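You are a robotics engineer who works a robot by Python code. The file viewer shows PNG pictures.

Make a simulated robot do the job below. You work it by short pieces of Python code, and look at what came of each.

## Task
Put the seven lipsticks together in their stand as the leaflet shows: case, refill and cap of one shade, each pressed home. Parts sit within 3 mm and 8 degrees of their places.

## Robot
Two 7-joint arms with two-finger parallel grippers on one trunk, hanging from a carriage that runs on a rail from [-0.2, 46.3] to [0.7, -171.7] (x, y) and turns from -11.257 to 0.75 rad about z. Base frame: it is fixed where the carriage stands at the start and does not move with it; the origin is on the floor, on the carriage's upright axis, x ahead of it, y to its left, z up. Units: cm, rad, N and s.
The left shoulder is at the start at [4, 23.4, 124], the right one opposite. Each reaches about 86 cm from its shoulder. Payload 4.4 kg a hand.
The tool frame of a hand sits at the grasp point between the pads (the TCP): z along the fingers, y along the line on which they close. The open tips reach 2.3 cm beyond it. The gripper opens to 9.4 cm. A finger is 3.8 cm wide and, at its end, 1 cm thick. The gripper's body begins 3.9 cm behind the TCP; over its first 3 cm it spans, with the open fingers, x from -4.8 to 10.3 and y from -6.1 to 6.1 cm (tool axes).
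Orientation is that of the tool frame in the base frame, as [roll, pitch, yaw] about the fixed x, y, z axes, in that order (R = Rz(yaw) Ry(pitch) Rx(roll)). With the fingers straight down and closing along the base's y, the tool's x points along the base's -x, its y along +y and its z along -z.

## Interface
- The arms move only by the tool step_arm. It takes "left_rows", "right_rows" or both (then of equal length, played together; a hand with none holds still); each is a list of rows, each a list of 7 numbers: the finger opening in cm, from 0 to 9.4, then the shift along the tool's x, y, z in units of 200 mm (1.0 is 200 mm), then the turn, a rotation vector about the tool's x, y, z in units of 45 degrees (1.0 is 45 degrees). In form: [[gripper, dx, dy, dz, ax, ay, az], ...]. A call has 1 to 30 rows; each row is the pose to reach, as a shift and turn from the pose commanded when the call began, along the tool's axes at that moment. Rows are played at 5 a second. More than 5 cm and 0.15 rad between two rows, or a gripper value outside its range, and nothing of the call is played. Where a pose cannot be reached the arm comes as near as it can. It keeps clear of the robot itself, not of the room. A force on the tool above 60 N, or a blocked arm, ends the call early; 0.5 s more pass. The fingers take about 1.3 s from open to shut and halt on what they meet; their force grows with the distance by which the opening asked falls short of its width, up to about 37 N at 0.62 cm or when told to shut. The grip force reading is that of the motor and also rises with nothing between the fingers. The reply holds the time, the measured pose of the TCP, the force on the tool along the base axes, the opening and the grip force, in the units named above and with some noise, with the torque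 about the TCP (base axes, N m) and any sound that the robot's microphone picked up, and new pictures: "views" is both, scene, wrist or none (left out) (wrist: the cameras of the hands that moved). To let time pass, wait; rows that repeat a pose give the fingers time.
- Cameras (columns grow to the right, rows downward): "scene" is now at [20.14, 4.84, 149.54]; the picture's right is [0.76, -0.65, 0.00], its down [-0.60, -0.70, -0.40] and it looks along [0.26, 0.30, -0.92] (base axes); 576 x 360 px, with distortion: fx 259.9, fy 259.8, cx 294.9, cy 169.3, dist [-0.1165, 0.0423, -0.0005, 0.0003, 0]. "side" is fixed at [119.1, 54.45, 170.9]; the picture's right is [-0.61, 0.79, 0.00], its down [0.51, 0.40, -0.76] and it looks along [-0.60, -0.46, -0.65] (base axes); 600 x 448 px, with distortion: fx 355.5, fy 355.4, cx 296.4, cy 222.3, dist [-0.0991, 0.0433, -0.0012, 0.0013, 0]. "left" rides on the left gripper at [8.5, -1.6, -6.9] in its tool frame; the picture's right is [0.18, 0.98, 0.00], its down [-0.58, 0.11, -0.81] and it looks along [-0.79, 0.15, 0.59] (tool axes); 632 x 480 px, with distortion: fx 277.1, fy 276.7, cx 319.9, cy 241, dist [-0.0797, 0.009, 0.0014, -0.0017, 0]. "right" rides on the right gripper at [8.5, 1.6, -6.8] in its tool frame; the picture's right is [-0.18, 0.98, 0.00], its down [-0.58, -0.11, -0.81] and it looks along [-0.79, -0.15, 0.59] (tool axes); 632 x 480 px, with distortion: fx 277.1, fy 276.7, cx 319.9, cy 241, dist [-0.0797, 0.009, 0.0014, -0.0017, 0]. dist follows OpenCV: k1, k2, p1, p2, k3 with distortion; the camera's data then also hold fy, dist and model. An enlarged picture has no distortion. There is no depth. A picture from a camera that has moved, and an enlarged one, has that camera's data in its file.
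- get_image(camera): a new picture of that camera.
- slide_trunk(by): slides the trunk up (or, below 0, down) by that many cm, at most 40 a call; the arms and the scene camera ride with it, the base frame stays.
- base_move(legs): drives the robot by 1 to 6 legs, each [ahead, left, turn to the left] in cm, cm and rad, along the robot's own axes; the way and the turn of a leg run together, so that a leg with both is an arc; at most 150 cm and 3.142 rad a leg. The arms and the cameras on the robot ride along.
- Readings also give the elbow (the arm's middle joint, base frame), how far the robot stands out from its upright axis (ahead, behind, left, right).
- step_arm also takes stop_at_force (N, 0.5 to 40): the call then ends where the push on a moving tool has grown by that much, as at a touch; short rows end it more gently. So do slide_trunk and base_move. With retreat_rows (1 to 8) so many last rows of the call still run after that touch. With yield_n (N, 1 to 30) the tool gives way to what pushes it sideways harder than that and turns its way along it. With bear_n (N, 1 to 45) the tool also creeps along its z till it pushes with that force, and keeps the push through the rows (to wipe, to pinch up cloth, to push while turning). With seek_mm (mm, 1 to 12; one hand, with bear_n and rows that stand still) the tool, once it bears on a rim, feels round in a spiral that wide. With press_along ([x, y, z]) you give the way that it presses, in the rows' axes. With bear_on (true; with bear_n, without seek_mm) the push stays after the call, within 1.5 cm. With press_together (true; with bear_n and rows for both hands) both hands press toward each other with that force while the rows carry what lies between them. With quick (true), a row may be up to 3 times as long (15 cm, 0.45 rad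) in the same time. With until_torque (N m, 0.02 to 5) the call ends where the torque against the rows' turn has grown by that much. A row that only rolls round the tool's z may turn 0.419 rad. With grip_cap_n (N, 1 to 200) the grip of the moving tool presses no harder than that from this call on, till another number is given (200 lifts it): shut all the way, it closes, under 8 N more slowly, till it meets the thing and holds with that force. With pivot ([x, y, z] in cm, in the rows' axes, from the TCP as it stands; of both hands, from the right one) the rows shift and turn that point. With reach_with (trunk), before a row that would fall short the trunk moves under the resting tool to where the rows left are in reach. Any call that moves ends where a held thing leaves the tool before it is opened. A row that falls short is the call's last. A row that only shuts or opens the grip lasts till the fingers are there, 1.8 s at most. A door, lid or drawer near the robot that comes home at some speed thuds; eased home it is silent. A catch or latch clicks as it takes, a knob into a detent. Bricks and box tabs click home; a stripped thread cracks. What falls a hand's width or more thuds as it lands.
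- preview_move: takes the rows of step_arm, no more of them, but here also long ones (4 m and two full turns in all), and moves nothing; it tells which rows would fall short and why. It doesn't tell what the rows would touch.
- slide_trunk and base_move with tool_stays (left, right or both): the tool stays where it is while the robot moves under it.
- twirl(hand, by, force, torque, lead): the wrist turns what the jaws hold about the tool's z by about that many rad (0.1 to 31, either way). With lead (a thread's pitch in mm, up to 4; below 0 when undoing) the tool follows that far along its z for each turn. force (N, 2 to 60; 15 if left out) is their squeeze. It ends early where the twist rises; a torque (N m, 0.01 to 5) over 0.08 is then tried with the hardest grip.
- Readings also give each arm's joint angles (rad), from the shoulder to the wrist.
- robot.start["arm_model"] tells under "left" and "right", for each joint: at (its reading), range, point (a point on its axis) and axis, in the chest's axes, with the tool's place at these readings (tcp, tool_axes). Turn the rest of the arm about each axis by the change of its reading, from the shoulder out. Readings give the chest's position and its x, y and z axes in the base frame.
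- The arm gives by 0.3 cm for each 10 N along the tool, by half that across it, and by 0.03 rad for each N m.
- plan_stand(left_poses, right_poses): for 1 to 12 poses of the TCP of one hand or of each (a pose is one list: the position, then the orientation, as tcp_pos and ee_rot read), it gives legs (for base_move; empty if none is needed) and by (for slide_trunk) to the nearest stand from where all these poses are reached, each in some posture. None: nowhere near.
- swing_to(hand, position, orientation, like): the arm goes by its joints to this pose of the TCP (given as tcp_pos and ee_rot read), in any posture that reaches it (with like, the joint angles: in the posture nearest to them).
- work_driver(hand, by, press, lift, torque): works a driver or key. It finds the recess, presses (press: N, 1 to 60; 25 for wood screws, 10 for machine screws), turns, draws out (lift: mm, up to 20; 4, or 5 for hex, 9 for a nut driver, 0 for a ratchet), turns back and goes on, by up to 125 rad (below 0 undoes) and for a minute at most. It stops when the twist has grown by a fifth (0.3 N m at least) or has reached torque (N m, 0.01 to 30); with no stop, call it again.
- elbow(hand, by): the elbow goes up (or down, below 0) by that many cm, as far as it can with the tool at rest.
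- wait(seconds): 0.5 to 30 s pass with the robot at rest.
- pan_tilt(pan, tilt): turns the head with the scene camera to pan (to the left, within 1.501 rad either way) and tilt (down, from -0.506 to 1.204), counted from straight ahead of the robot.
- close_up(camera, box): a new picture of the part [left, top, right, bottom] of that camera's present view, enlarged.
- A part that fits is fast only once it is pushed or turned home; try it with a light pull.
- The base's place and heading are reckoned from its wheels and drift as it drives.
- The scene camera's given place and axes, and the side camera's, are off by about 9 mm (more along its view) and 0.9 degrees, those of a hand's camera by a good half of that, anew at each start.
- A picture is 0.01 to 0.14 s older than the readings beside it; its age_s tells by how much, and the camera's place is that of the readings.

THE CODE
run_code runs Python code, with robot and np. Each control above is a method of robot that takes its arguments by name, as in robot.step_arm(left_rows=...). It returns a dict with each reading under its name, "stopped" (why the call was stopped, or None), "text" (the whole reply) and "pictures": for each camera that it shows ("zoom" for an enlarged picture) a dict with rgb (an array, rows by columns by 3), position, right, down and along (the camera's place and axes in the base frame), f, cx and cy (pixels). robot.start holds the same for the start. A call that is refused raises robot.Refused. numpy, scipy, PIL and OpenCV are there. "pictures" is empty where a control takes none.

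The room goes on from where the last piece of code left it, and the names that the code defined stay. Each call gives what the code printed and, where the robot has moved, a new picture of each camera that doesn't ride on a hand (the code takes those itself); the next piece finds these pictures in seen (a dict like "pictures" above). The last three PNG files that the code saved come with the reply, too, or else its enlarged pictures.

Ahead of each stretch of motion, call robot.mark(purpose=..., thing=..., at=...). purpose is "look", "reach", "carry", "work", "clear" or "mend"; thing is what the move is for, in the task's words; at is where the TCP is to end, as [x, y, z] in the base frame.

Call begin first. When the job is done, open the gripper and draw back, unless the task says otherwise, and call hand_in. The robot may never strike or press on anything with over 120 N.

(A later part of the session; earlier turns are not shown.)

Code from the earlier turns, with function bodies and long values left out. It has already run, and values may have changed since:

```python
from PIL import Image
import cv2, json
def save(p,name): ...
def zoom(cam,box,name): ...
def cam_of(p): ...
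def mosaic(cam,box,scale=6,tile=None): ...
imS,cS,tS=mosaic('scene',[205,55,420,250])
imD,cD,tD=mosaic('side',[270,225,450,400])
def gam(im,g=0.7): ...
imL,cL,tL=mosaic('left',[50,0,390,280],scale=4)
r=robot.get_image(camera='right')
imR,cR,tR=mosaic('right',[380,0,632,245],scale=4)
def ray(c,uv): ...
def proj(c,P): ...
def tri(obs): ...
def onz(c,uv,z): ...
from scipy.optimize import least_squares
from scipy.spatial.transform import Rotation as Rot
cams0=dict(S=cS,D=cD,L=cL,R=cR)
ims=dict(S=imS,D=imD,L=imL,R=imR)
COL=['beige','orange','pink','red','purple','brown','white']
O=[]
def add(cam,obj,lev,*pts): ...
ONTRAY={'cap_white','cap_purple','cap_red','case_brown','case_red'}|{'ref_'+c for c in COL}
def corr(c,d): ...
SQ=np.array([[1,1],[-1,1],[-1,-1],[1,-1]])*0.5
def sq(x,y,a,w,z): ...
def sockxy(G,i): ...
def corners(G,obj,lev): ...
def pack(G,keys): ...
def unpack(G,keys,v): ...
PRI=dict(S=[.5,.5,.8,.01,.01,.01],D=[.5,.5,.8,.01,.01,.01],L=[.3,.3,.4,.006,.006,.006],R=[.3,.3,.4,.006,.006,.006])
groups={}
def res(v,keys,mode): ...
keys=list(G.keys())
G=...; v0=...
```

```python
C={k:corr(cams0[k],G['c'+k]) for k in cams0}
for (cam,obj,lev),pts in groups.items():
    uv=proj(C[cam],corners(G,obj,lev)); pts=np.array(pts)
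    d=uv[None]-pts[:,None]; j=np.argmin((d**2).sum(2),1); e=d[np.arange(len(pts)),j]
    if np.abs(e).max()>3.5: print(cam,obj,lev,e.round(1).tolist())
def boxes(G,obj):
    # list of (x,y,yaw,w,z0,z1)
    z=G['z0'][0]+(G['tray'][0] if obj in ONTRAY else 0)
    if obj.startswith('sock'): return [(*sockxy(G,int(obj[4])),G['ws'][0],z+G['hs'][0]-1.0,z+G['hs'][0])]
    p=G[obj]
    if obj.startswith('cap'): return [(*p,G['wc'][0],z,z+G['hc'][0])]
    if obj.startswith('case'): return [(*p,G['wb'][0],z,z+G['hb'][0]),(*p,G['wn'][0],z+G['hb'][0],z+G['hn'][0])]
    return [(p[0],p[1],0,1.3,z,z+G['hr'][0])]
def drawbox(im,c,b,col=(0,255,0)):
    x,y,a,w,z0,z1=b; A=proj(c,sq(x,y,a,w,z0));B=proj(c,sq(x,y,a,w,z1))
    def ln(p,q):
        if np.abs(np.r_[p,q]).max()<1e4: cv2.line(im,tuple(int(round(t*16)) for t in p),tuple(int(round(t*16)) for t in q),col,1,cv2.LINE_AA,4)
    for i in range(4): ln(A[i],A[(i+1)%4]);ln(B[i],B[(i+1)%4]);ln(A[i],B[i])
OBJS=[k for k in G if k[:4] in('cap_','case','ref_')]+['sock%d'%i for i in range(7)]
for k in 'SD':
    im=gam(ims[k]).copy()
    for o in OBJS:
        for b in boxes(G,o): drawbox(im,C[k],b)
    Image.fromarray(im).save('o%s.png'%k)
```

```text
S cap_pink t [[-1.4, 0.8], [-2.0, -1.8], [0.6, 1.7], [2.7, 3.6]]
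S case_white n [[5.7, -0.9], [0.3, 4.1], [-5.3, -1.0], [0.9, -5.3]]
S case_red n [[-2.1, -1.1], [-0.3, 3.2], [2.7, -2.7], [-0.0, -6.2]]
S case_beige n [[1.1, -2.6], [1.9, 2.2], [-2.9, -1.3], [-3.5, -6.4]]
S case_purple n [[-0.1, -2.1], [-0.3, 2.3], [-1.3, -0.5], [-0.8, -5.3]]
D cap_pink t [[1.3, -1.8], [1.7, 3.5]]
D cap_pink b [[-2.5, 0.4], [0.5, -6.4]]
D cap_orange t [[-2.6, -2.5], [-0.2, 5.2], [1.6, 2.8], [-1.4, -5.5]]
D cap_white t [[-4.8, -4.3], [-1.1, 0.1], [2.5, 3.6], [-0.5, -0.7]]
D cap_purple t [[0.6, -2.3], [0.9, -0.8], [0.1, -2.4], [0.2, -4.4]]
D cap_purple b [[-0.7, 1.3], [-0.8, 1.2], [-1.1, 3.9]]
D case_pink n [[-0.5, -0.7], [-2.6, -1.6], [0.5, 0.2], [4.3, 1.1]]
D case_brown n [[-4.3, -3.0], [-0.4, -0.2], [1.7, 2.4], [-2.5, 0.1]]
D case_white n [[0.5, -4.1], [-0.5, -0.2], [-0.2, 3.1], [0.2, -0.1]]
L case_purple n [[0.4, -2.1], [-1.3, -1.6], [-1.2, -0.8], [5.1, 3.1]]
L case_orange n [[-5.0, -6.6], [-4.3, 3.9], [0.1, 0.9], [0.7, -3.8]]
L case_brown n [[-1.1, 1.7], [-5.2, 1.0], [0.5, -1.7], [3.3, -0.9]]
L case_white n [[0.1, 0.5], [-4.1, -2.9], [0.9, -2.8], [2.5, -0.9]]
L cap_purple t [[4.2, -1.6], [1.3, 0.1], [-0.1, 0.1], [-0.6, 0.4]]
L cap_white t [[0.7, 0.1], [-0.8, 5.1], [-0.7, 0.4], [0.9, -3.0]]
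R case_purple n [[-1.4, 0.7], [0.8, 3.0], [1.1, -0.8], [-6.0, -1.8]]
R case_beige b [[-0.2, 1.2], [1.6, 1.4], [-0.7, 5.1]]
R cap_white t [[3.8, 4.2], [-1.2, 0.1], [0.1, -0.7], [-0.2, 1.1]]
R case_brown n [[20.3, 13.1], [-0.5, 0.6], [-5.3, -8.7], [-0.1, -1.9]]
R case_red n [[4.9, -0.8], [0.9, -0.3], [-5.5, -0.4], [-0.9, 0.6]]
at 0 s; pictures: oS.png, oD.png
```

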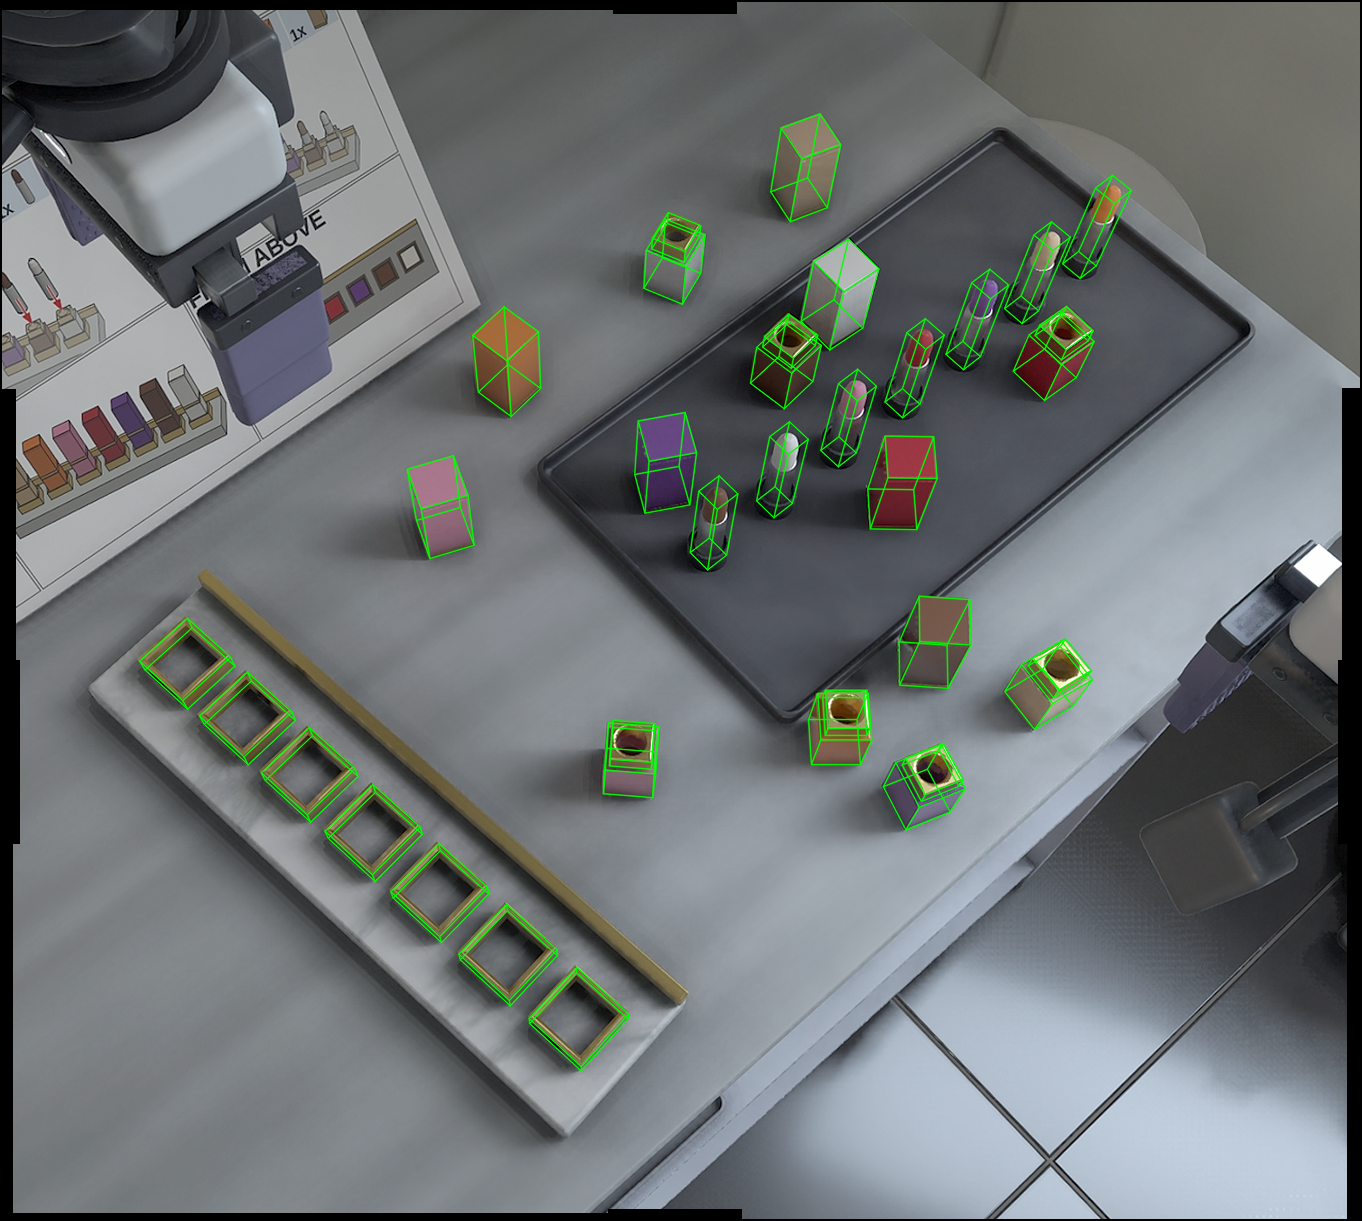

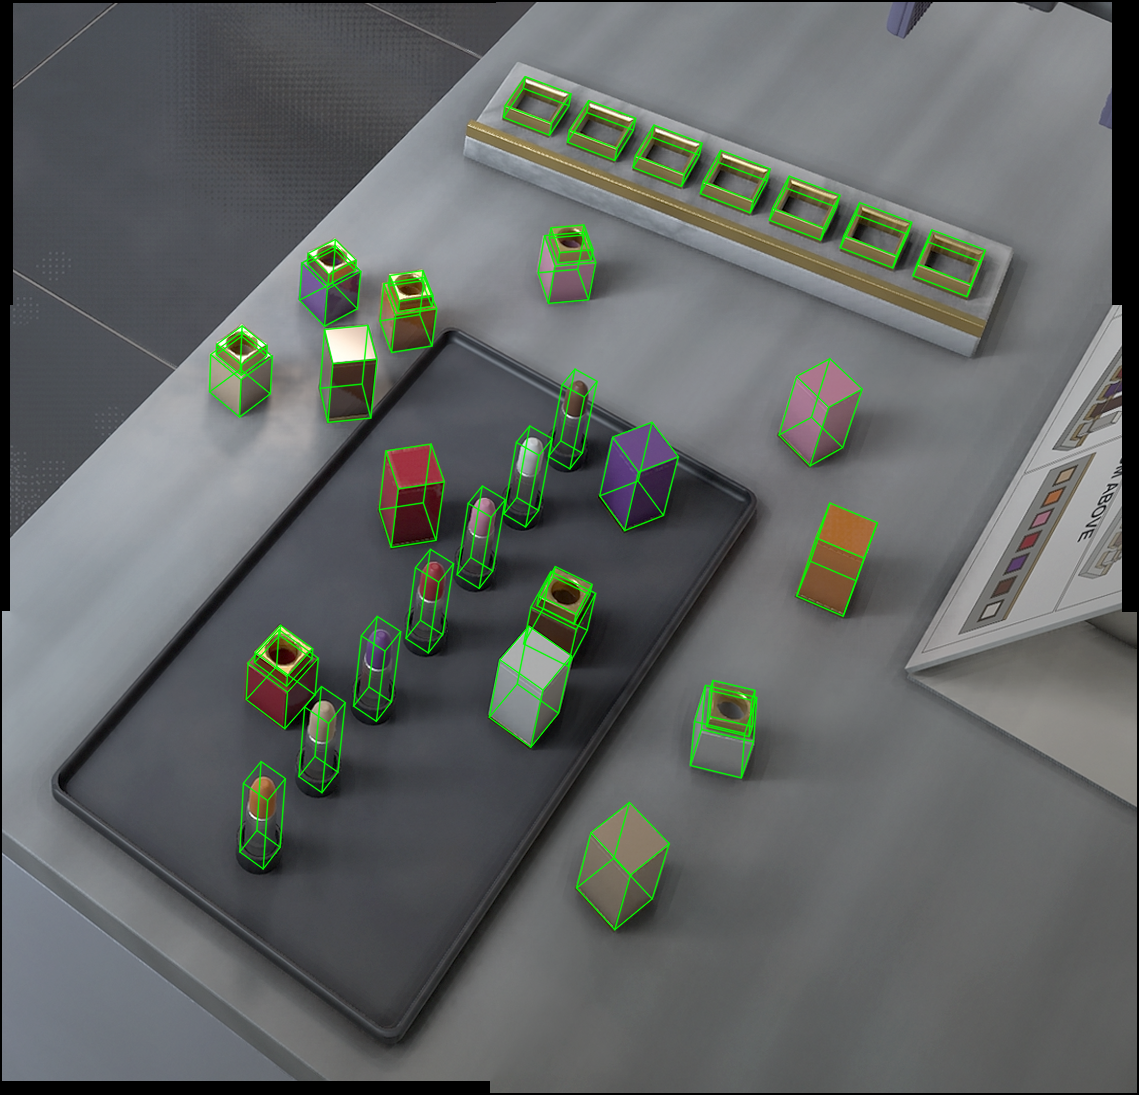

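```python
zs=zoom('scene',[90,0,330,190],'z1.png'); zd=zoom('side',[400,170,600,400],'z2.png')
czs=corr(cam_of(zs),G['cS']); czd=corr(cam_of(zd),G['cD'])
def pose(x,y,z,yaw): return [x,y,z,np.pi,0,yaw]
P=[pose(77.7,29.5,83,-np.pi/2),pose(77.7,29.5,92,-np.pi/2),pose(26.2,40.4,84,-np.pi/2+.126),pose(29.4,15.4,84,-np.pi/2+.126),pose(26.2,40.4,97,-np.pi/2+.126),pose(29.4,15.4,97,-np.pi/2+.126),pose(69.4,43.1,84,-np.pi/2)]
print(robot.plan_stand(left_poses=P))
print(robot.preview_move(left_rows=[[5,-1.2,-1.4,1.0,0,0,-2]]))
```

```text
{'stopped': None, 'text': 'legs: None\nby: None', 'legs': None, 'by': None, 'pictures': {}}
{'stopped': None, 'text': 'every row is in reach', 'every row is in reach': '', 'pictures': {}}
at 0 s; pictures: scene, side, z1.png, z2.png
```

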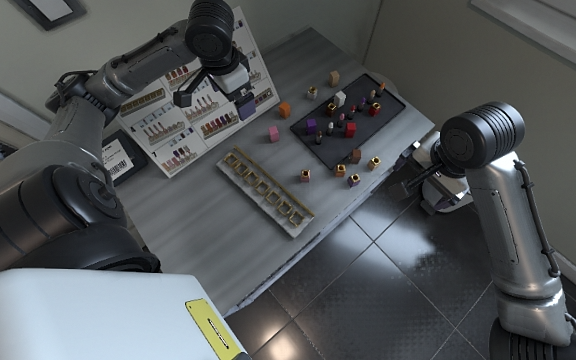

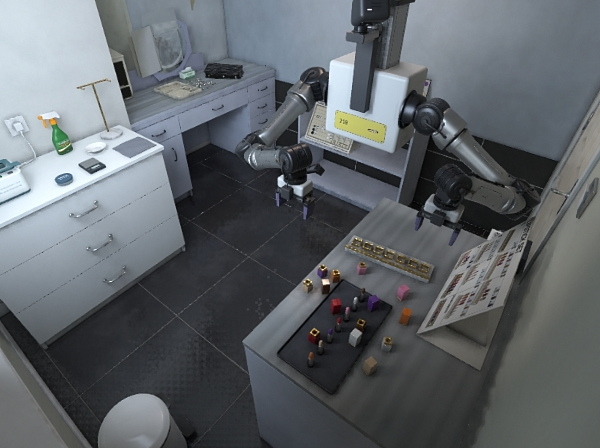

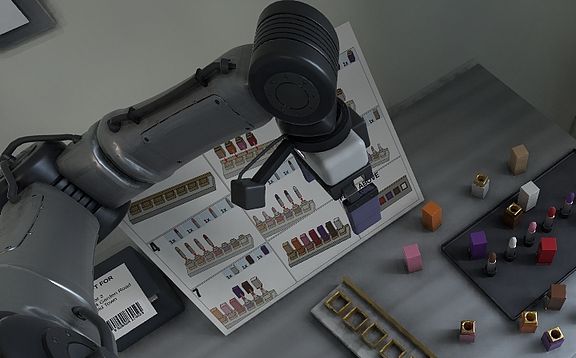

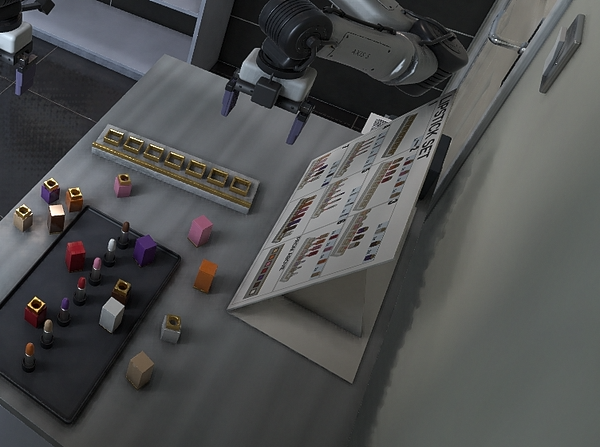

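```python
print(tri([(czs,(424,201)),(czd,(227,309))]), tri([(czs,(226,335)),(czd,(313,160))]), tri([(czs,(347,21)),(czd,(395,260))]))
print('table corner',onz(czs,(478,63),78.9),'base back',onz(czd,(352,383),78.9),'near-left table corner',onz(czd,(165,55),78.9), onz(C['S'],(1130,720),78.9), onz(czd,(440,135),82))
AM=robot.start['arm_model']
def fk(side,q):
    m=AM[side]; R=np.eye(3); t=np.zeros(3); pts=[];axs=[]
    for i in range(7):
        p=R@np.array(m['point'][i])+t; a=R@np.array(m['axis'][i]); a/=np.linalg.norm(a)
        pts.append(p);axs.append(a)
        Ri=Rot.from_rotvec(a*(q[i]-m['at'][i])).as_matrix()
        R=Ri@R; t=Ri@(t-p)+p
    return R@np.array(m['tcp'])+t, R@np.array(m['tool_axes']).T, np.array(pts), np.array(axs)
def Rtool(yaw,pitch=0): return Rot.from_euler('xyz',[np.pi,pitch,yaw]).as_matrix()
def ik(side,p,Rt,q0,w=0.0):
    rg=np.array(AM[side]['range'])
    def f(q):
        P,R,_,_=fk(side,q)
        return np.r_[P-p,20*Rot.from_matrix(R@Rt.T).as_rotvec(),0.02*(q-q0)]
    s=least_squares(f,np.clip(q0,rg[:,0]+1e-3,rg[:,1]-1e-3),bounds=(rg[:,0],rg[:,1]))
    return s.x,np.linalg.norm(s.fun[:6])
q0=np.array(AM['left']['at'])
for q4 in (0.035,0.2,0.4,0.6,1,2.51):
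    q=q0.copy();q[3]=q4;_,_,pts,_=fk('left',q);print(q4,np.linalg.norm(pts[5]-pts[1]))
for sub in ([0,1,6],[2,3,4,5],[0,1],[2,3,4,5,6]):
    print(sub,robot.plan_stand(left_poses=[P[i] for i in sub])['text'])
```

```text
(array([50.785, 48.804, 79.214]), [0.05, 0.05]) (array([ 8.954, 48.83 , 79.463]), [0.03, 0.03]) (array([ 50.885,  64.269, 105.235]), [0.01, 0.01])
table corner [83.543 70.194 78.9  ] base back [50.82  68.082 78.9  ] near-left table corner [-5.526  9.32  78.9  ] [59.549  9.485 78.9  ] [-10.973  66.867  82.   ]
0.035 70.10765144647401
0.2 70.28517839130632
0.4 69.86260096670142
0.6 68.74543331409637
1 64.47962340568618
2.51 28.076196625758676
[0, 1, 6] legs: [[-0.06, 15.0, 0.0], [0.0, 0.0, -1.047]]
by: -20.0
[2, 3, 4, 5] legs: []
by: 0.0
[0, 1] legs: [[-0.06, 15.0, 0.0], [0.0, 0.0, -1.047]]
by: -20.0
[2, 3, 4, 5, 6] legs: [[-0.15, 37.89, 0.0], [0.0, 0.0, -0.524]]
by: 10.0
at 0 s; pictures: scene, side
```

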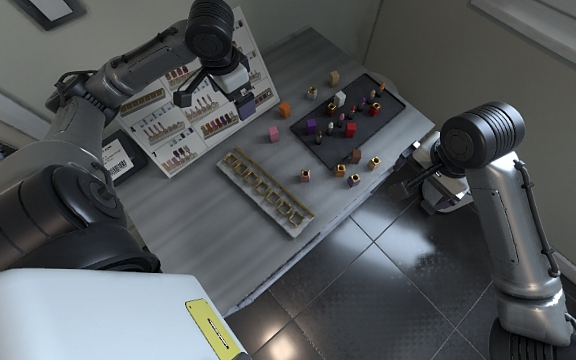

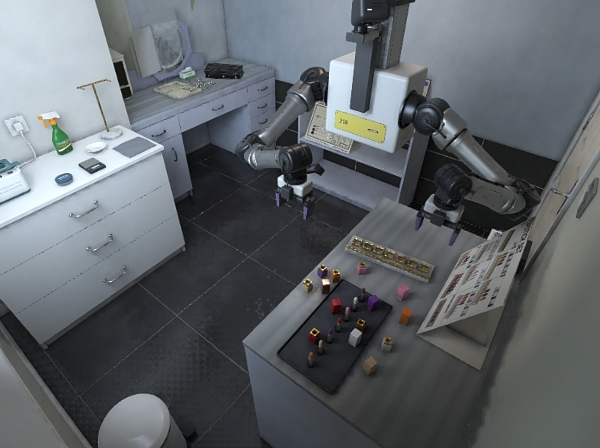

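```python
zf1=zoom('side',[255,165,335,225],'z1.png'); zf2=zoom('side',[400,190,480,250],'z2.png'); zf3=zoom('scene',[385,135,485,215],'z3.png')
for z,n,k,side in ((zf1,'z1.png','cD','right'),(zf2,'z2.png','cD','left'),(zf3,'z3.png','cS','right')):
    c=corr(cam_of(z),G[k]); im=gam(z['rgb'].astype(np.uint8),0.6).copy()
    T=np.array(robot.start[side+'_tcp_pos'])
    for s in (-1,1):
        for (x,y,zz) in [(a,b,cc) for a in(-1.9,1.9) for b in (4.7,5.7) for cc in (-2.3,0,3.9)]:
            u=proj(c,T+[x,s*y,zz])[0]; cv2.circle(im,(int(u[0]),int(u[1])),2,(0,255,0) if y<5 else (255,0,0),-1)
    Image.fromarray(cv2.resize(im,None,fx=2,fy=2,interpolation=cv2.INTER_CUBIC)).save(n)
```

```text
at 0 s; pictures: z1.png, z2.png, z3.png
```

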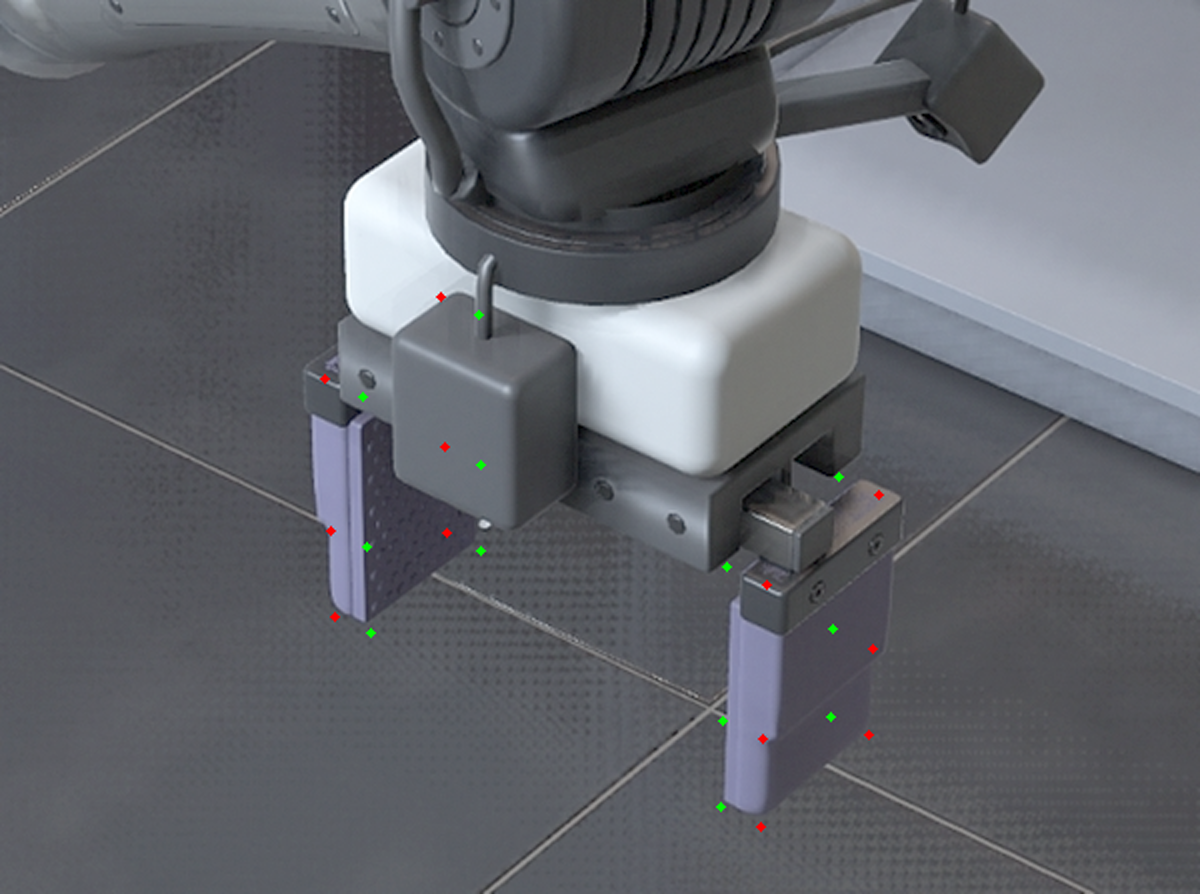

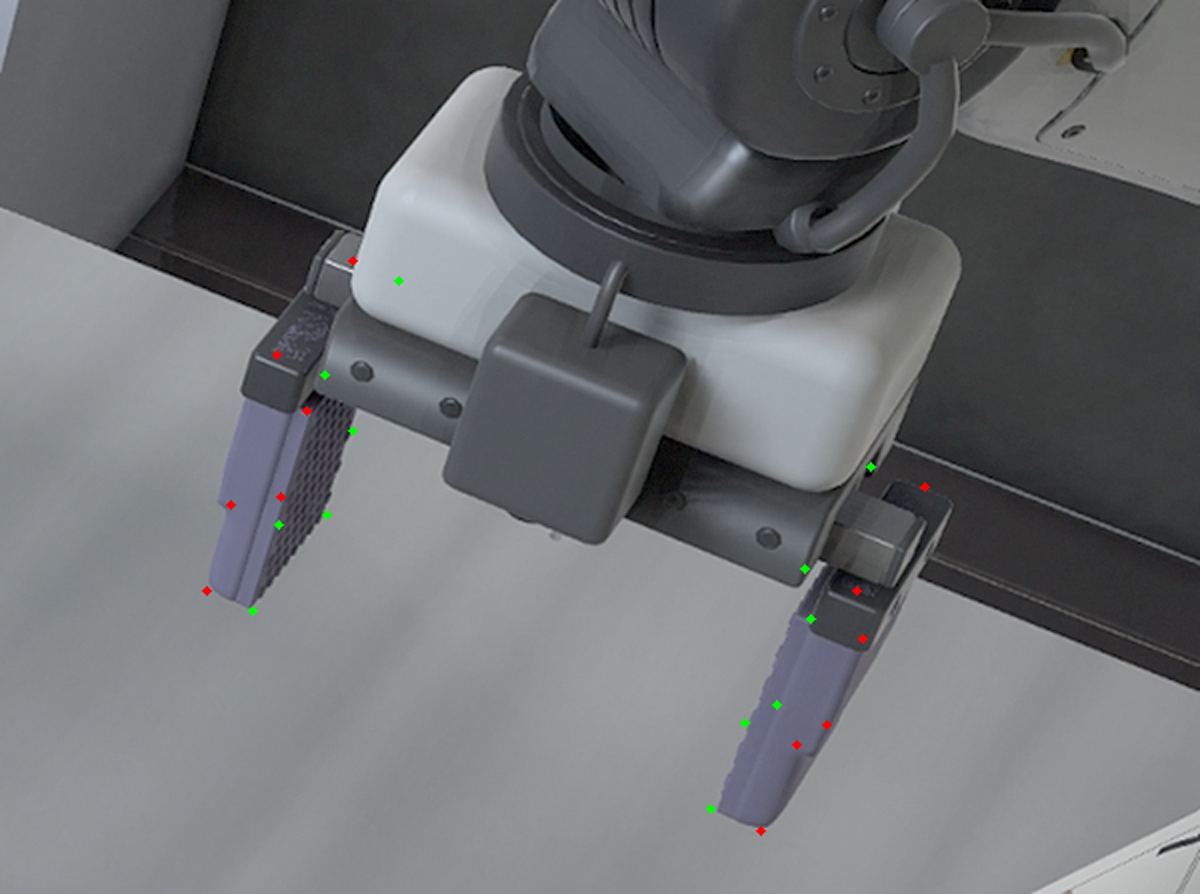

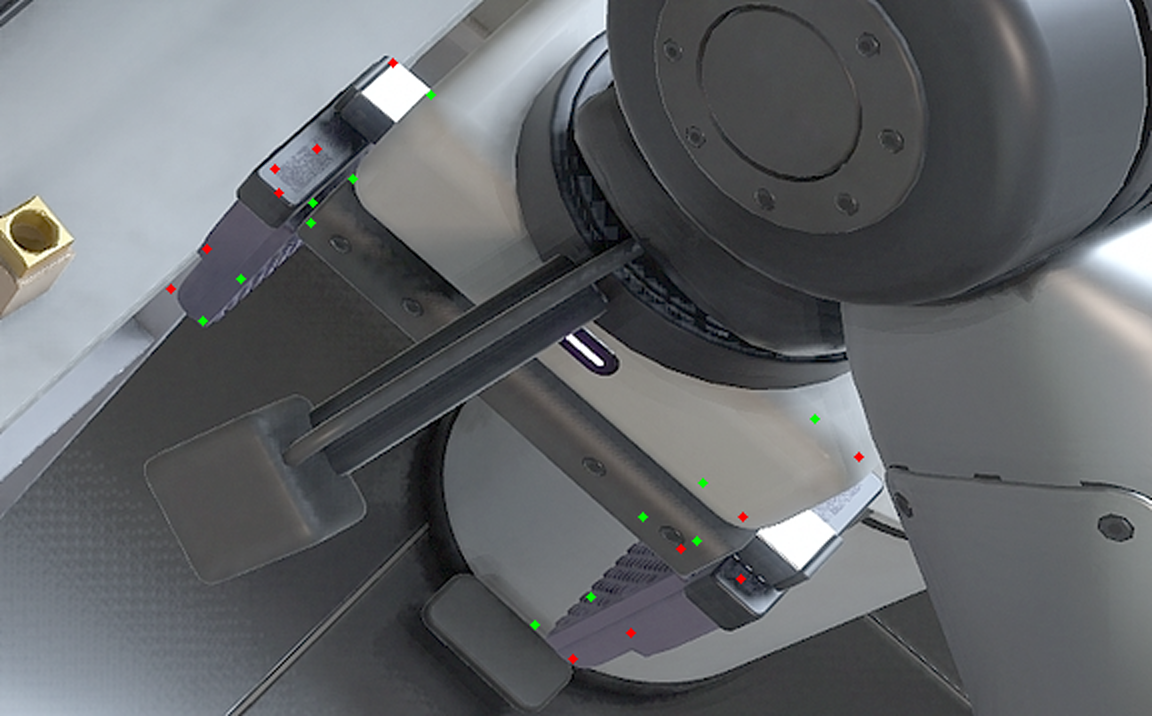

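```python
def rectpts(cx,cy,a,hx,hy,n=14):
    t=np.linspace(-1,1,n); L=np.r_[np.c_[t*hx,np.full(n,hy)],np.c_[t*hx,np.full(n,-hy)],np.c_[np.full(n,hx),t*hy],np.c_[np.full(n,-hx),t*hy]]
    c,s=np.cos(a),np.sin(a); return L@np.array([[c,s],[-s,c]])+[cx,cy]
def sdrect(P,cx,cy,a,hx,hy):
    c,s=np.cos(a),np.sin(a); L=np.abs((P-[cx,cy])@np.array([[c,-s],[s,c]]))-[hx,hy]
    return np.linalg.norm(np.maximum(L,0),axis=1)+np.minimum(L.max(1),0)
def clearance(obj,yaw,opening,present):
    p=G[obj]; best=(9,None)
    for o in present:
        if o==obj: continue
        q=G[o]
        if o[:3]=='ref': d=sdrect(q[None,:2],p[0],p[1],yaw,1.9,opening/2+1.35)[0]-0.7
        else: d=sdrect(rectpts(*q,1.18,1.18),p[0],p[1],yaw,1.9,opening/2+(1.35 if o[:3]=='cap' else 1.1)).min()
        if d<best[0]: best=(round(d,2),o)
    return best
ORDER=[k+c for k in('case_','ref_','cap_') for c in COL]
for i,o in enumerate(ORDER):
    ys=[G[o][2]+k*np.pi/2 for k in(-2,-1,0)] if o[:3]!='ref' else [-np.pi+.126,-np.pi/2+.126,-np.pi/2]
    print(o,[(round(np.degrees(y)),clearance(o,y,3.4 if o[:3]!='ref' else 2.4,ORDER[i:])) for y in ys])
def tochest(p,R,h,y,z):
    Rz=Rot.from_euler('z',h).as_matrix(); return Rz.T@(np.array(p)-[0,y,z]),Rz.T@R
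out=[]
for h in np.arange(-0.3,-1.11,-0.1):
  for y in range(-16,26,2):
    for z in range(118,146,2):
        sh=np.array([4*np.cos(h)-23.43*np.sin(h),y+4*np.sin(h)+23.43*np.cos(h),z])
        far=[np.linalg.norm(np.r_[G[o][:2],(83.3 if o[:3]!='cap' else 84)+16.2]-sh) for o in ORDER]
        near=[np.linalg.norm(np.r_[sockxy(G,i)[:2],93.3+16.2]-sh) for i in range(7)]
        out.append((min(70.2-max(far),min(near)-28.1),h,y,z,max(far),sorted(far)[-2],min(near)))
out.sort(reverse=True)
print(np.array(out[:12]))
```

```text
case_beige [(-189, (np.float64(1.09), 'cap_brown')), (-99, (np.float64(0.94), 'cap_brown')), (-9, (np.float64(1.09), 'cap_brown'))]
case_orange [(-220, (np.float64(0.28), 'case_purple')), (-130, (np.float64(0.13), 'case_purple')), (-40, (np.float64(0.28), 'case_purple'))]
case_pink [(-225, (np.float64(8.32), 'ref_brown')), (-135, (9, None)), (-45, (np.float64(8.32), 'ref_brown'))]
case_red [(-183, (np.float64(0.05), 'ref_beige')), (-93, (np.float64(0.95), 'ref_purple')), (-3, (np.float64(0.05), 'ref_beige'))]
case_purple [(-198, (np.float64(2.33), 'cap_brown')), (-108, (np.float64(2.86), 'cap_brown')), (-18, (np.float64(2.33), 'cap_brown'))]
case_brown [(-174, (np.float64(1.21), 'ref_pink')), (-84, (np.float64(0.3), 'cap_white')), (6, (np.float64(1.21), 'ref_pink'))]
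case_white [(-158, (np.float64(4.46), 'cap_white')), (-68, (np.float64(4.27), 'cap_beige')), (22, (np.float64(4.46), 'cap_white'))]
ref_beige [(-173, (np.float64(1.94), 'ref_purple')), (-83, (np.float64(1.29), 'ref_purple')), (-90, (np.float64(1.32), 'ref_purple'))]
ref_orange [(-173, (np.float64(6.54), 'ref_purple')), (-83, (np.float64(5.89), 'ref_purple')), (-90, (np.float64(5.95), 'ref_purple'))]
ref_pink [(-173, (np.float64(-0.03), 'cap_red')), (-83, (np.float64(0.62), 'cap_red')), (-90, (np.float64(0.69), 'cap_red'))]
ref_red [(-173, (np.float64(2.0), 'ref_purple')), (-83, (np.float64(1.35), 'ref_purple')), (-90, (np.float64(1.38), 'ref_purple'))]
ref_purple [(-173, (np.float64(2.55), 'cap_white')), (-83, (np.float64(3.18), 'cap_white')), (-90, (np.float64(2.88), 'cap_white'))]
ref_brown [(-173, (np.float64(0.01), 'cap_purple')), (-83, (np.float64(0.66), 'cap_purple')), (-90, (np.float64(0.84), 'cap_purple'))]
ref_white [(-173, (np.float64(1.26), 'cap_purple')), (-83, (np.float64(1.3), 'cap_purple')), (-90, (np.float64(1.18), 'cap_purple'))]
cap_beige [(-196, (np.float64(4.18), 'cap_white')), (-106, (np.float64(5.33), 'cap_white')), (-16, (np.float64(4.18), 'cap_white'))]
cap_orange [(-172, (np.float64(5.12), 'cap_pink')), (-82, (np.float64(4.1), 'cap_pink')), (8, (np.float64(5.12), 'cap_pink'))]
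cap_pink [(-201, (np.float64(8.06), 'cap_purple')), (-111, (np.float64(6.93), 'cap_purple')), (-21, (np.float64(8.06), 'cap_purple'))]
cap_red [(-222, (np.float64(4.28), 'cap_brown')), (-132, (np.float64(5.43), 'cap_brown')), (-42, (np.float64(4.28), 'cap_brown'))]
cap_purple [(-208, (9, None)), (-118, (9, None)), (-28, (9, None))]
cap_brown [(-225, (9, None)), (-135, (9, None)), (-45, (9, None))]
cap_white [(-183, (9, None)), (-93, (9, None)), (-3, (9, None))]
[[  1.894  -1.1    22.    140.     68.306  64.636  30.946]
 [  1.879  -1.1    24.    140.     68.321  64.652  30.857]
 [  1.85   -1.1    20.    140.     68.35   64.681  30.935]
 [  1.748  -1.1    18.    140.     68.452  64.789  31.045]
 [  1.588  -1.1    16.    140.     68.612  64.957  31.022]
 [  1.37   -1.1    14.    140.     68.83   65.22   31.128]
 [  1.339  -0.9    14.    138.     68.79   65.014  29.439]
 [  1.291  -1.      8.    138.     68.909  66.     29.427]
 [  1.261  -0.9    12.    138.     68.939  65.17   29.468]
 [  1.243  -1.     10.    138.     68.582  65.244  29.343]
 [  1.24   -0.9    16.    138.     68.699  64.918  29.34 ]
 [  1.234  -1.     20.    140.     68.966  65.274  31.096]]
at 0 s; pictures: none, as the robot has not moved
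```

```python
Rst=Rot.from_euler('xyz',robot.start['left_ee_rot']).as_matrix(); pst=np.array(robot.start['left_tcp_pos'])
def row(p0,R0,p,R,g):
    return [float(g),*[float(t) for t in R0.T@(np.array(p)-p0)/20],*[float(t) for t in Rot.from_matrix(R0.T@R).as_rotvec()/(np.pi/4)]]
YS=-np.pi/2+G['stand'][2]
def equiv(p,yaw,h,y,z):
    pc,Rc=tochest(p,Rtool(yaw),h,y,z); return pc+[0,0,124],Rc
def test(h,y,z,verbose=False):
    outp=[]
    T={'s%d_%d'%(i,zz):([*sockxy(G,i)[:2],zz],YS) for i in(0,3,6) for zz in (84.5,93.5)}
    T.update(refo=([77.7,29.5,83.5],-np.pi/2),refb=([73,29.5,83.5],-np.pi/2),capb=([69.4,43.1,84],-1.85),caseb=([57,13,82.7],-1.73),casep=([39,23,82.7],-.79))
    for n,(p,yaw) in T.items():
        r=robot.preview_move(left_rows=[row(pst,Rst,*equiv([48,30,92],-np.pi/2,h,y,z),5),row(pst,Rst,*equiv(p,yaw,h,y,z),5)])
        if 'every row' not in r['text']: outp.append(n+': '+r['text'] if verbose else n)
    return outp
for cand in [(-0.6,4,136),(-0.9,14,138),(-1.1,20,140),(-0.5,0,134),(0,0,124)]:
    print(cand,test(*cand,verbose=True))
```

```text
(-0.6, 4, 136) ['refo: left hand would fall short: row 2 (row 2: the arm is stretched; short by 1.4 cm and 0.0 rad; the last pose is in reach with the trunk moved by -15.0 cm; with reach_with the robot looks for a place from which the rows are in reach)']
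(-0.9, 14, 138) []
(-1.1, 20, 140) ["s0_93: left hand would fall short: row 2 (row 2: the arm would meet the robot's body; short by 2.6 cm and 0.017 rad; another posture of the arm reaches the last pose; with reach_with the robot looks for a place from which the rows are in reach)"]
(-0.5, 0, 134) ['refo: left hand would fall short: row 2 (row 2: the arm is stretched; short by 2.3 cm and 0.0 rad; the last pose is in reach with the trunk moved by -5.0 cm; with reach_with the robot looks for a place from which the rows are in reach)']
(0, 0, 124) ['s3_93: left hand would fall short: row 2 (row 2: joint 4 at its end (1 is at the shoulder); short by 0.3 cm and 0.0 rad; another posture of the arm reaches the last pose; with reach_with the robot looks for a place from which the rows are in reach)', 's6_93: left hand would fall short: row 2 (row 2: joint 6, 7 at its end (1 is at the shoulder); short by 1.3 cm and 0.017 rad; another posture of the arm reaches the last pose; with reach_with the robot looks for a place from which the rows are in reach)', 'refo: left hand would fall short: row 2 (row 2: the arm is stretched; short by 7.1 cm and 0.0 rad; no clear posture reaches the last pose from here; with reach_with the robot looks for a place from which the rows are in reach)', 'refb: left hand would fall short: row 2 (row 2: the arm is stretched; short by 2.7 cm and 0.0 rad; the last pose is in reach with the trunk moved by -15.0 cm; with reach_with the robot looks for a place from which the rows are in reach)', 'capb: left hand would fall short: row 2 (row 2: the arm is stretched; short by 1.5 cm and 0.017 rad; the last pose is in reach with the trunk moved by -10.0 cm; with reach_with the robot looks for a place from which the rows are in reach)']
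at 0 s; pictures: scene, side
```

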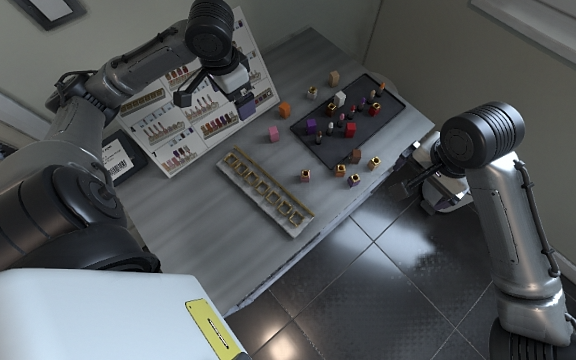

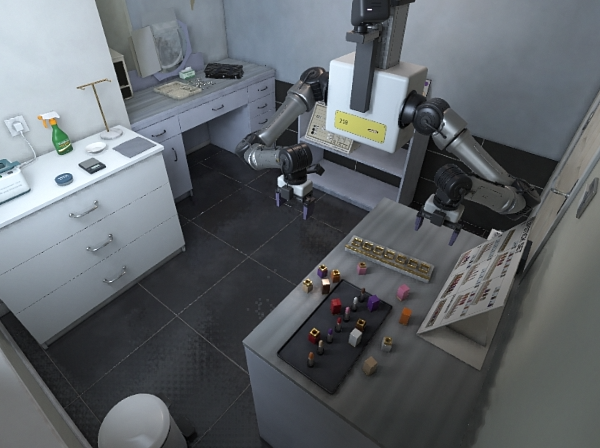

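```python
VIEWS=[dict(kind=k,img=ims[k],cam=cams0[k],epoch=0,name=k+'0') for k in 'SDLR']
LOG=[]
def show(r,side='left'):
    LOG.append({k:v for k,v in r.items() if k!='pictures'})
    print('t',r.get('time_s'),'stop',r.get('stopped'),'pos',r.get(side+'_tcp_pos'),'rot',r.get(side+'_ee_rot'),'F',r.get(side+'_force'),'T',r.get(side+'_wrist_torque'),'w',r.get(side+'_width'),'gf',r.get(side+'_finger_force'))
    known=('time_s','left_','right_','trunk travel','robot x','stands out','chest','head pan')
    ex=[l for l in r['text'].split('\n') if not l.startswith(known)]
    if ex: print('   ',ex)
robot.mark(purpose='reach',thing='beige case',at=[52.9,13.7,118.5])
r=robot.slide_trunk(by=14); show(r); print(r['text'])
im,c,_=mosaic('left',[50,0,400,280],scale=4); VIEWS.append(dict(kind='L',img=im,cam=c,epoch=0,name='L1'))
Image.fromarray(gam(im)).save('mL.png')
im,c,_=mosaic('right',[380,0,632,245],scale=4); VIEWS.append(dict(kind='R',img=im,cam=c,epoch=0,name='R1'))
im,c,_=mosaic('scene',[215,55,410,230]); VIEWS.append(dict(kind='S',img=im,cam=c,epoch=0,name='S1'))
for v in VIEWS: print(v['name'],v['cam']['pos'],v['cam']['R'][2])
```

```text
t 2.3 stop None pos [33.22, 41.21, 118.51] rot [3.141, -0.002, -3.141] F [-0.6, 0.7, -0.1] T [0.01, -0.02, 0.01] w 9.39 gf 0.1
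time_s: 2.3
left_tcp_pos: [33.22, 41.21, 118.51]
left_ee_rot: [3.141, -0.002, -3.141]
left_force: [-0.6, 0.7, -0.1]
left_wrist_torque: [0.01, -0.02, 0.01]
left_width: 9.39
left_finger_force: 0.1
left_joint angles: [0.033, 1.112, 0.141, 2.309, 1.326, -1.998, 0.661]
left_elbow: [7.52, 57.24, 121.95]
right_tcp_pos: [49.24, 1.82, 118.22]
right_ee_rot: [-3.141, 0.001, -3.141]
right_force: [-0.7, 0.1, -0.4]
right_wrist_torque: [0.0, 0.01, 0.0]
right_width: 9.37
right_finger_force: 0.1
right_joint angles: [1.091, 0.145, -1.049, 1.662, 1.087, -2.009, 1.279]
right_elbow: [37.79, -26.14, 122.18]
trunk travel left (down, up): [-51.7, 25.3]
robot x, y, heading: [0.38, -0.25, 0.002]
stands out: [54.1, 9.4, 65.6, 33.2]
chest position: [0.12, 0.05, 138.03]
chest axes: [[1.0, 0.0, 0.0], [0.0, 1.0, 0.0], [0.0, 0.0, 1.0]]
head pan, tilt: [0.862, 1.162]
S0 [ 20.14   4.84 149.54] [ 0.258  0.301 -0.918]
D0 [119.1   54.45 170.9 ] [-0.603 -0.464 -0.649]
L0 [ 24.55  39.54 111.28] [ 0.792  0.15  -0.591]
R0 [ 40.69   3.38 111.27] [ 0.794 -0.148 -0.59 ]
L1 [ 24.45  39.52 125.23] [ 0.793  0.149 -0.591]
R1 [ 40.6    3.52 125.21] [ 0.792 -0.151 -0.592]
S1 [ 20.14   4.84 163.48] [ 0.258  0.301 -0.918]
at 2 s; pictures: scene, side, mL.png
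```

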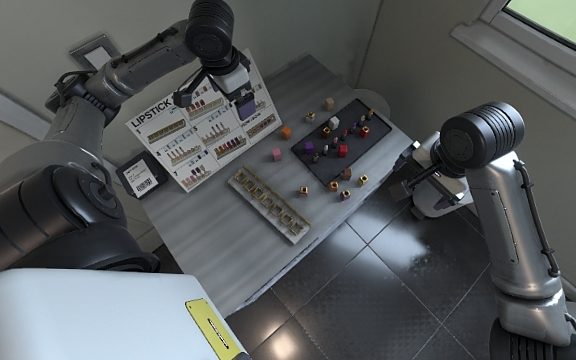

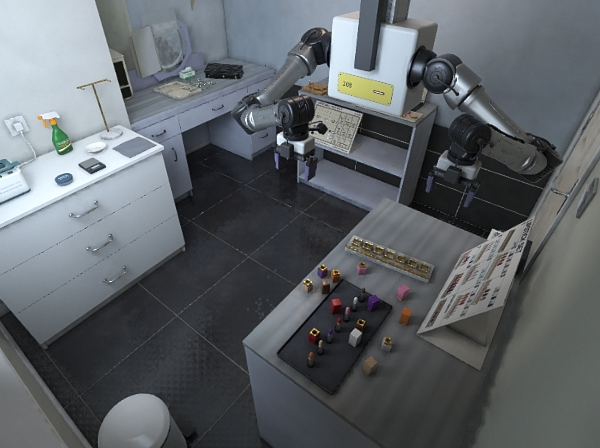

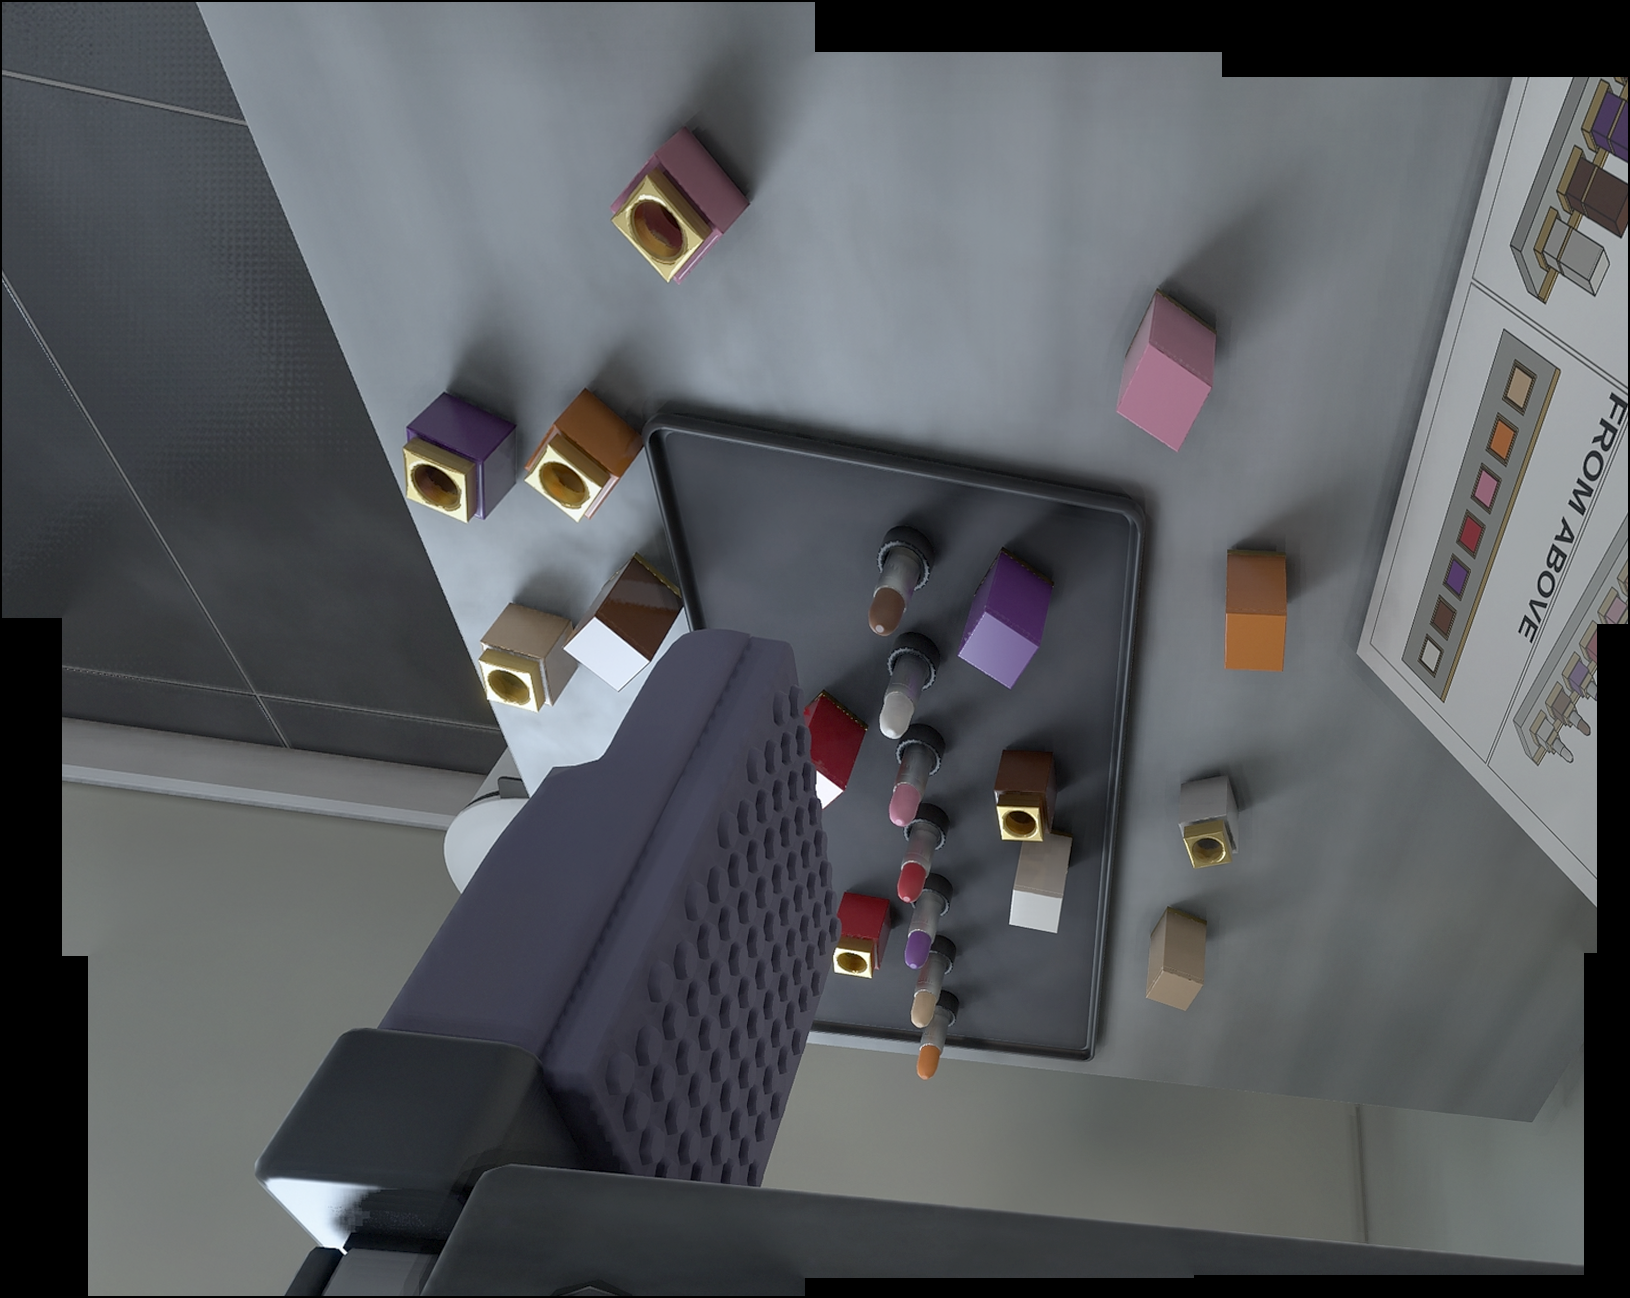

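```python
im,c,_=mosaic('scene',[120,45,285,195]); Image.fromarray(gam(im)).save('leaf.png')
h=-0.9; d=np.array([-0.004*14,14.0]); a=d@[np.cos(h),np.sin(h)]; l=d@[-np.sin(h),np.cos(h)]
r=robot.base_move(legs=[[0,0,h],[float(a),float(l),0]]); print(r['text'])
```

```text
time_s: 6.3
left_tcp_pos: [52.78, 13.76, 118.32]
left_ee_rot: [-3.142, 0.0, 2.244]
left_force: [0.5, -0.8, -0.2]
left_wrist_torque: [0.0, 0.01, -0.02]
left_width: 9.39
left_finger_force: 0.0
left_joint angles: [0.033, 1.112, 0.141, 2.311, 1.326, -2.0, 0.661]
left_elbow: [49.48, 43.67, 121.7]
right_tcp_pos: [32.01, -23.41, 118.27]
right_ee_rot: [-3.141, 0.0, 2.244]
right_force: [0.3, 0.7, -0.3]
right_wrist_torque: [0.0, -0.01, 0.0]
right_width: 9.37
right_finger_force: 0.1
right_joint angles: [1.091, 0.145, -1.049, 1.662, 1.087, -2.009, 1.279]
right_elbow: [3.42, -32.0, 121.54]
trunk travel left (down, up): [-51.6, 25.4]
robot x, y, heading: [-0.2, 14.05, -0.898]
stands out: [54.1, 9.4, 65.6, 33.2]
chest position: [-0.1, 13.99, 137.9]
chest axes: [[0.6243, -0.7812, 0.0001], [0.7812, 0.6243, -0.0001], [0.0, 0.0002, 1.0]]
head pan, tilt: [0.862, 1.162]
at 6 s; pictures: scene, side, leaf.png
```

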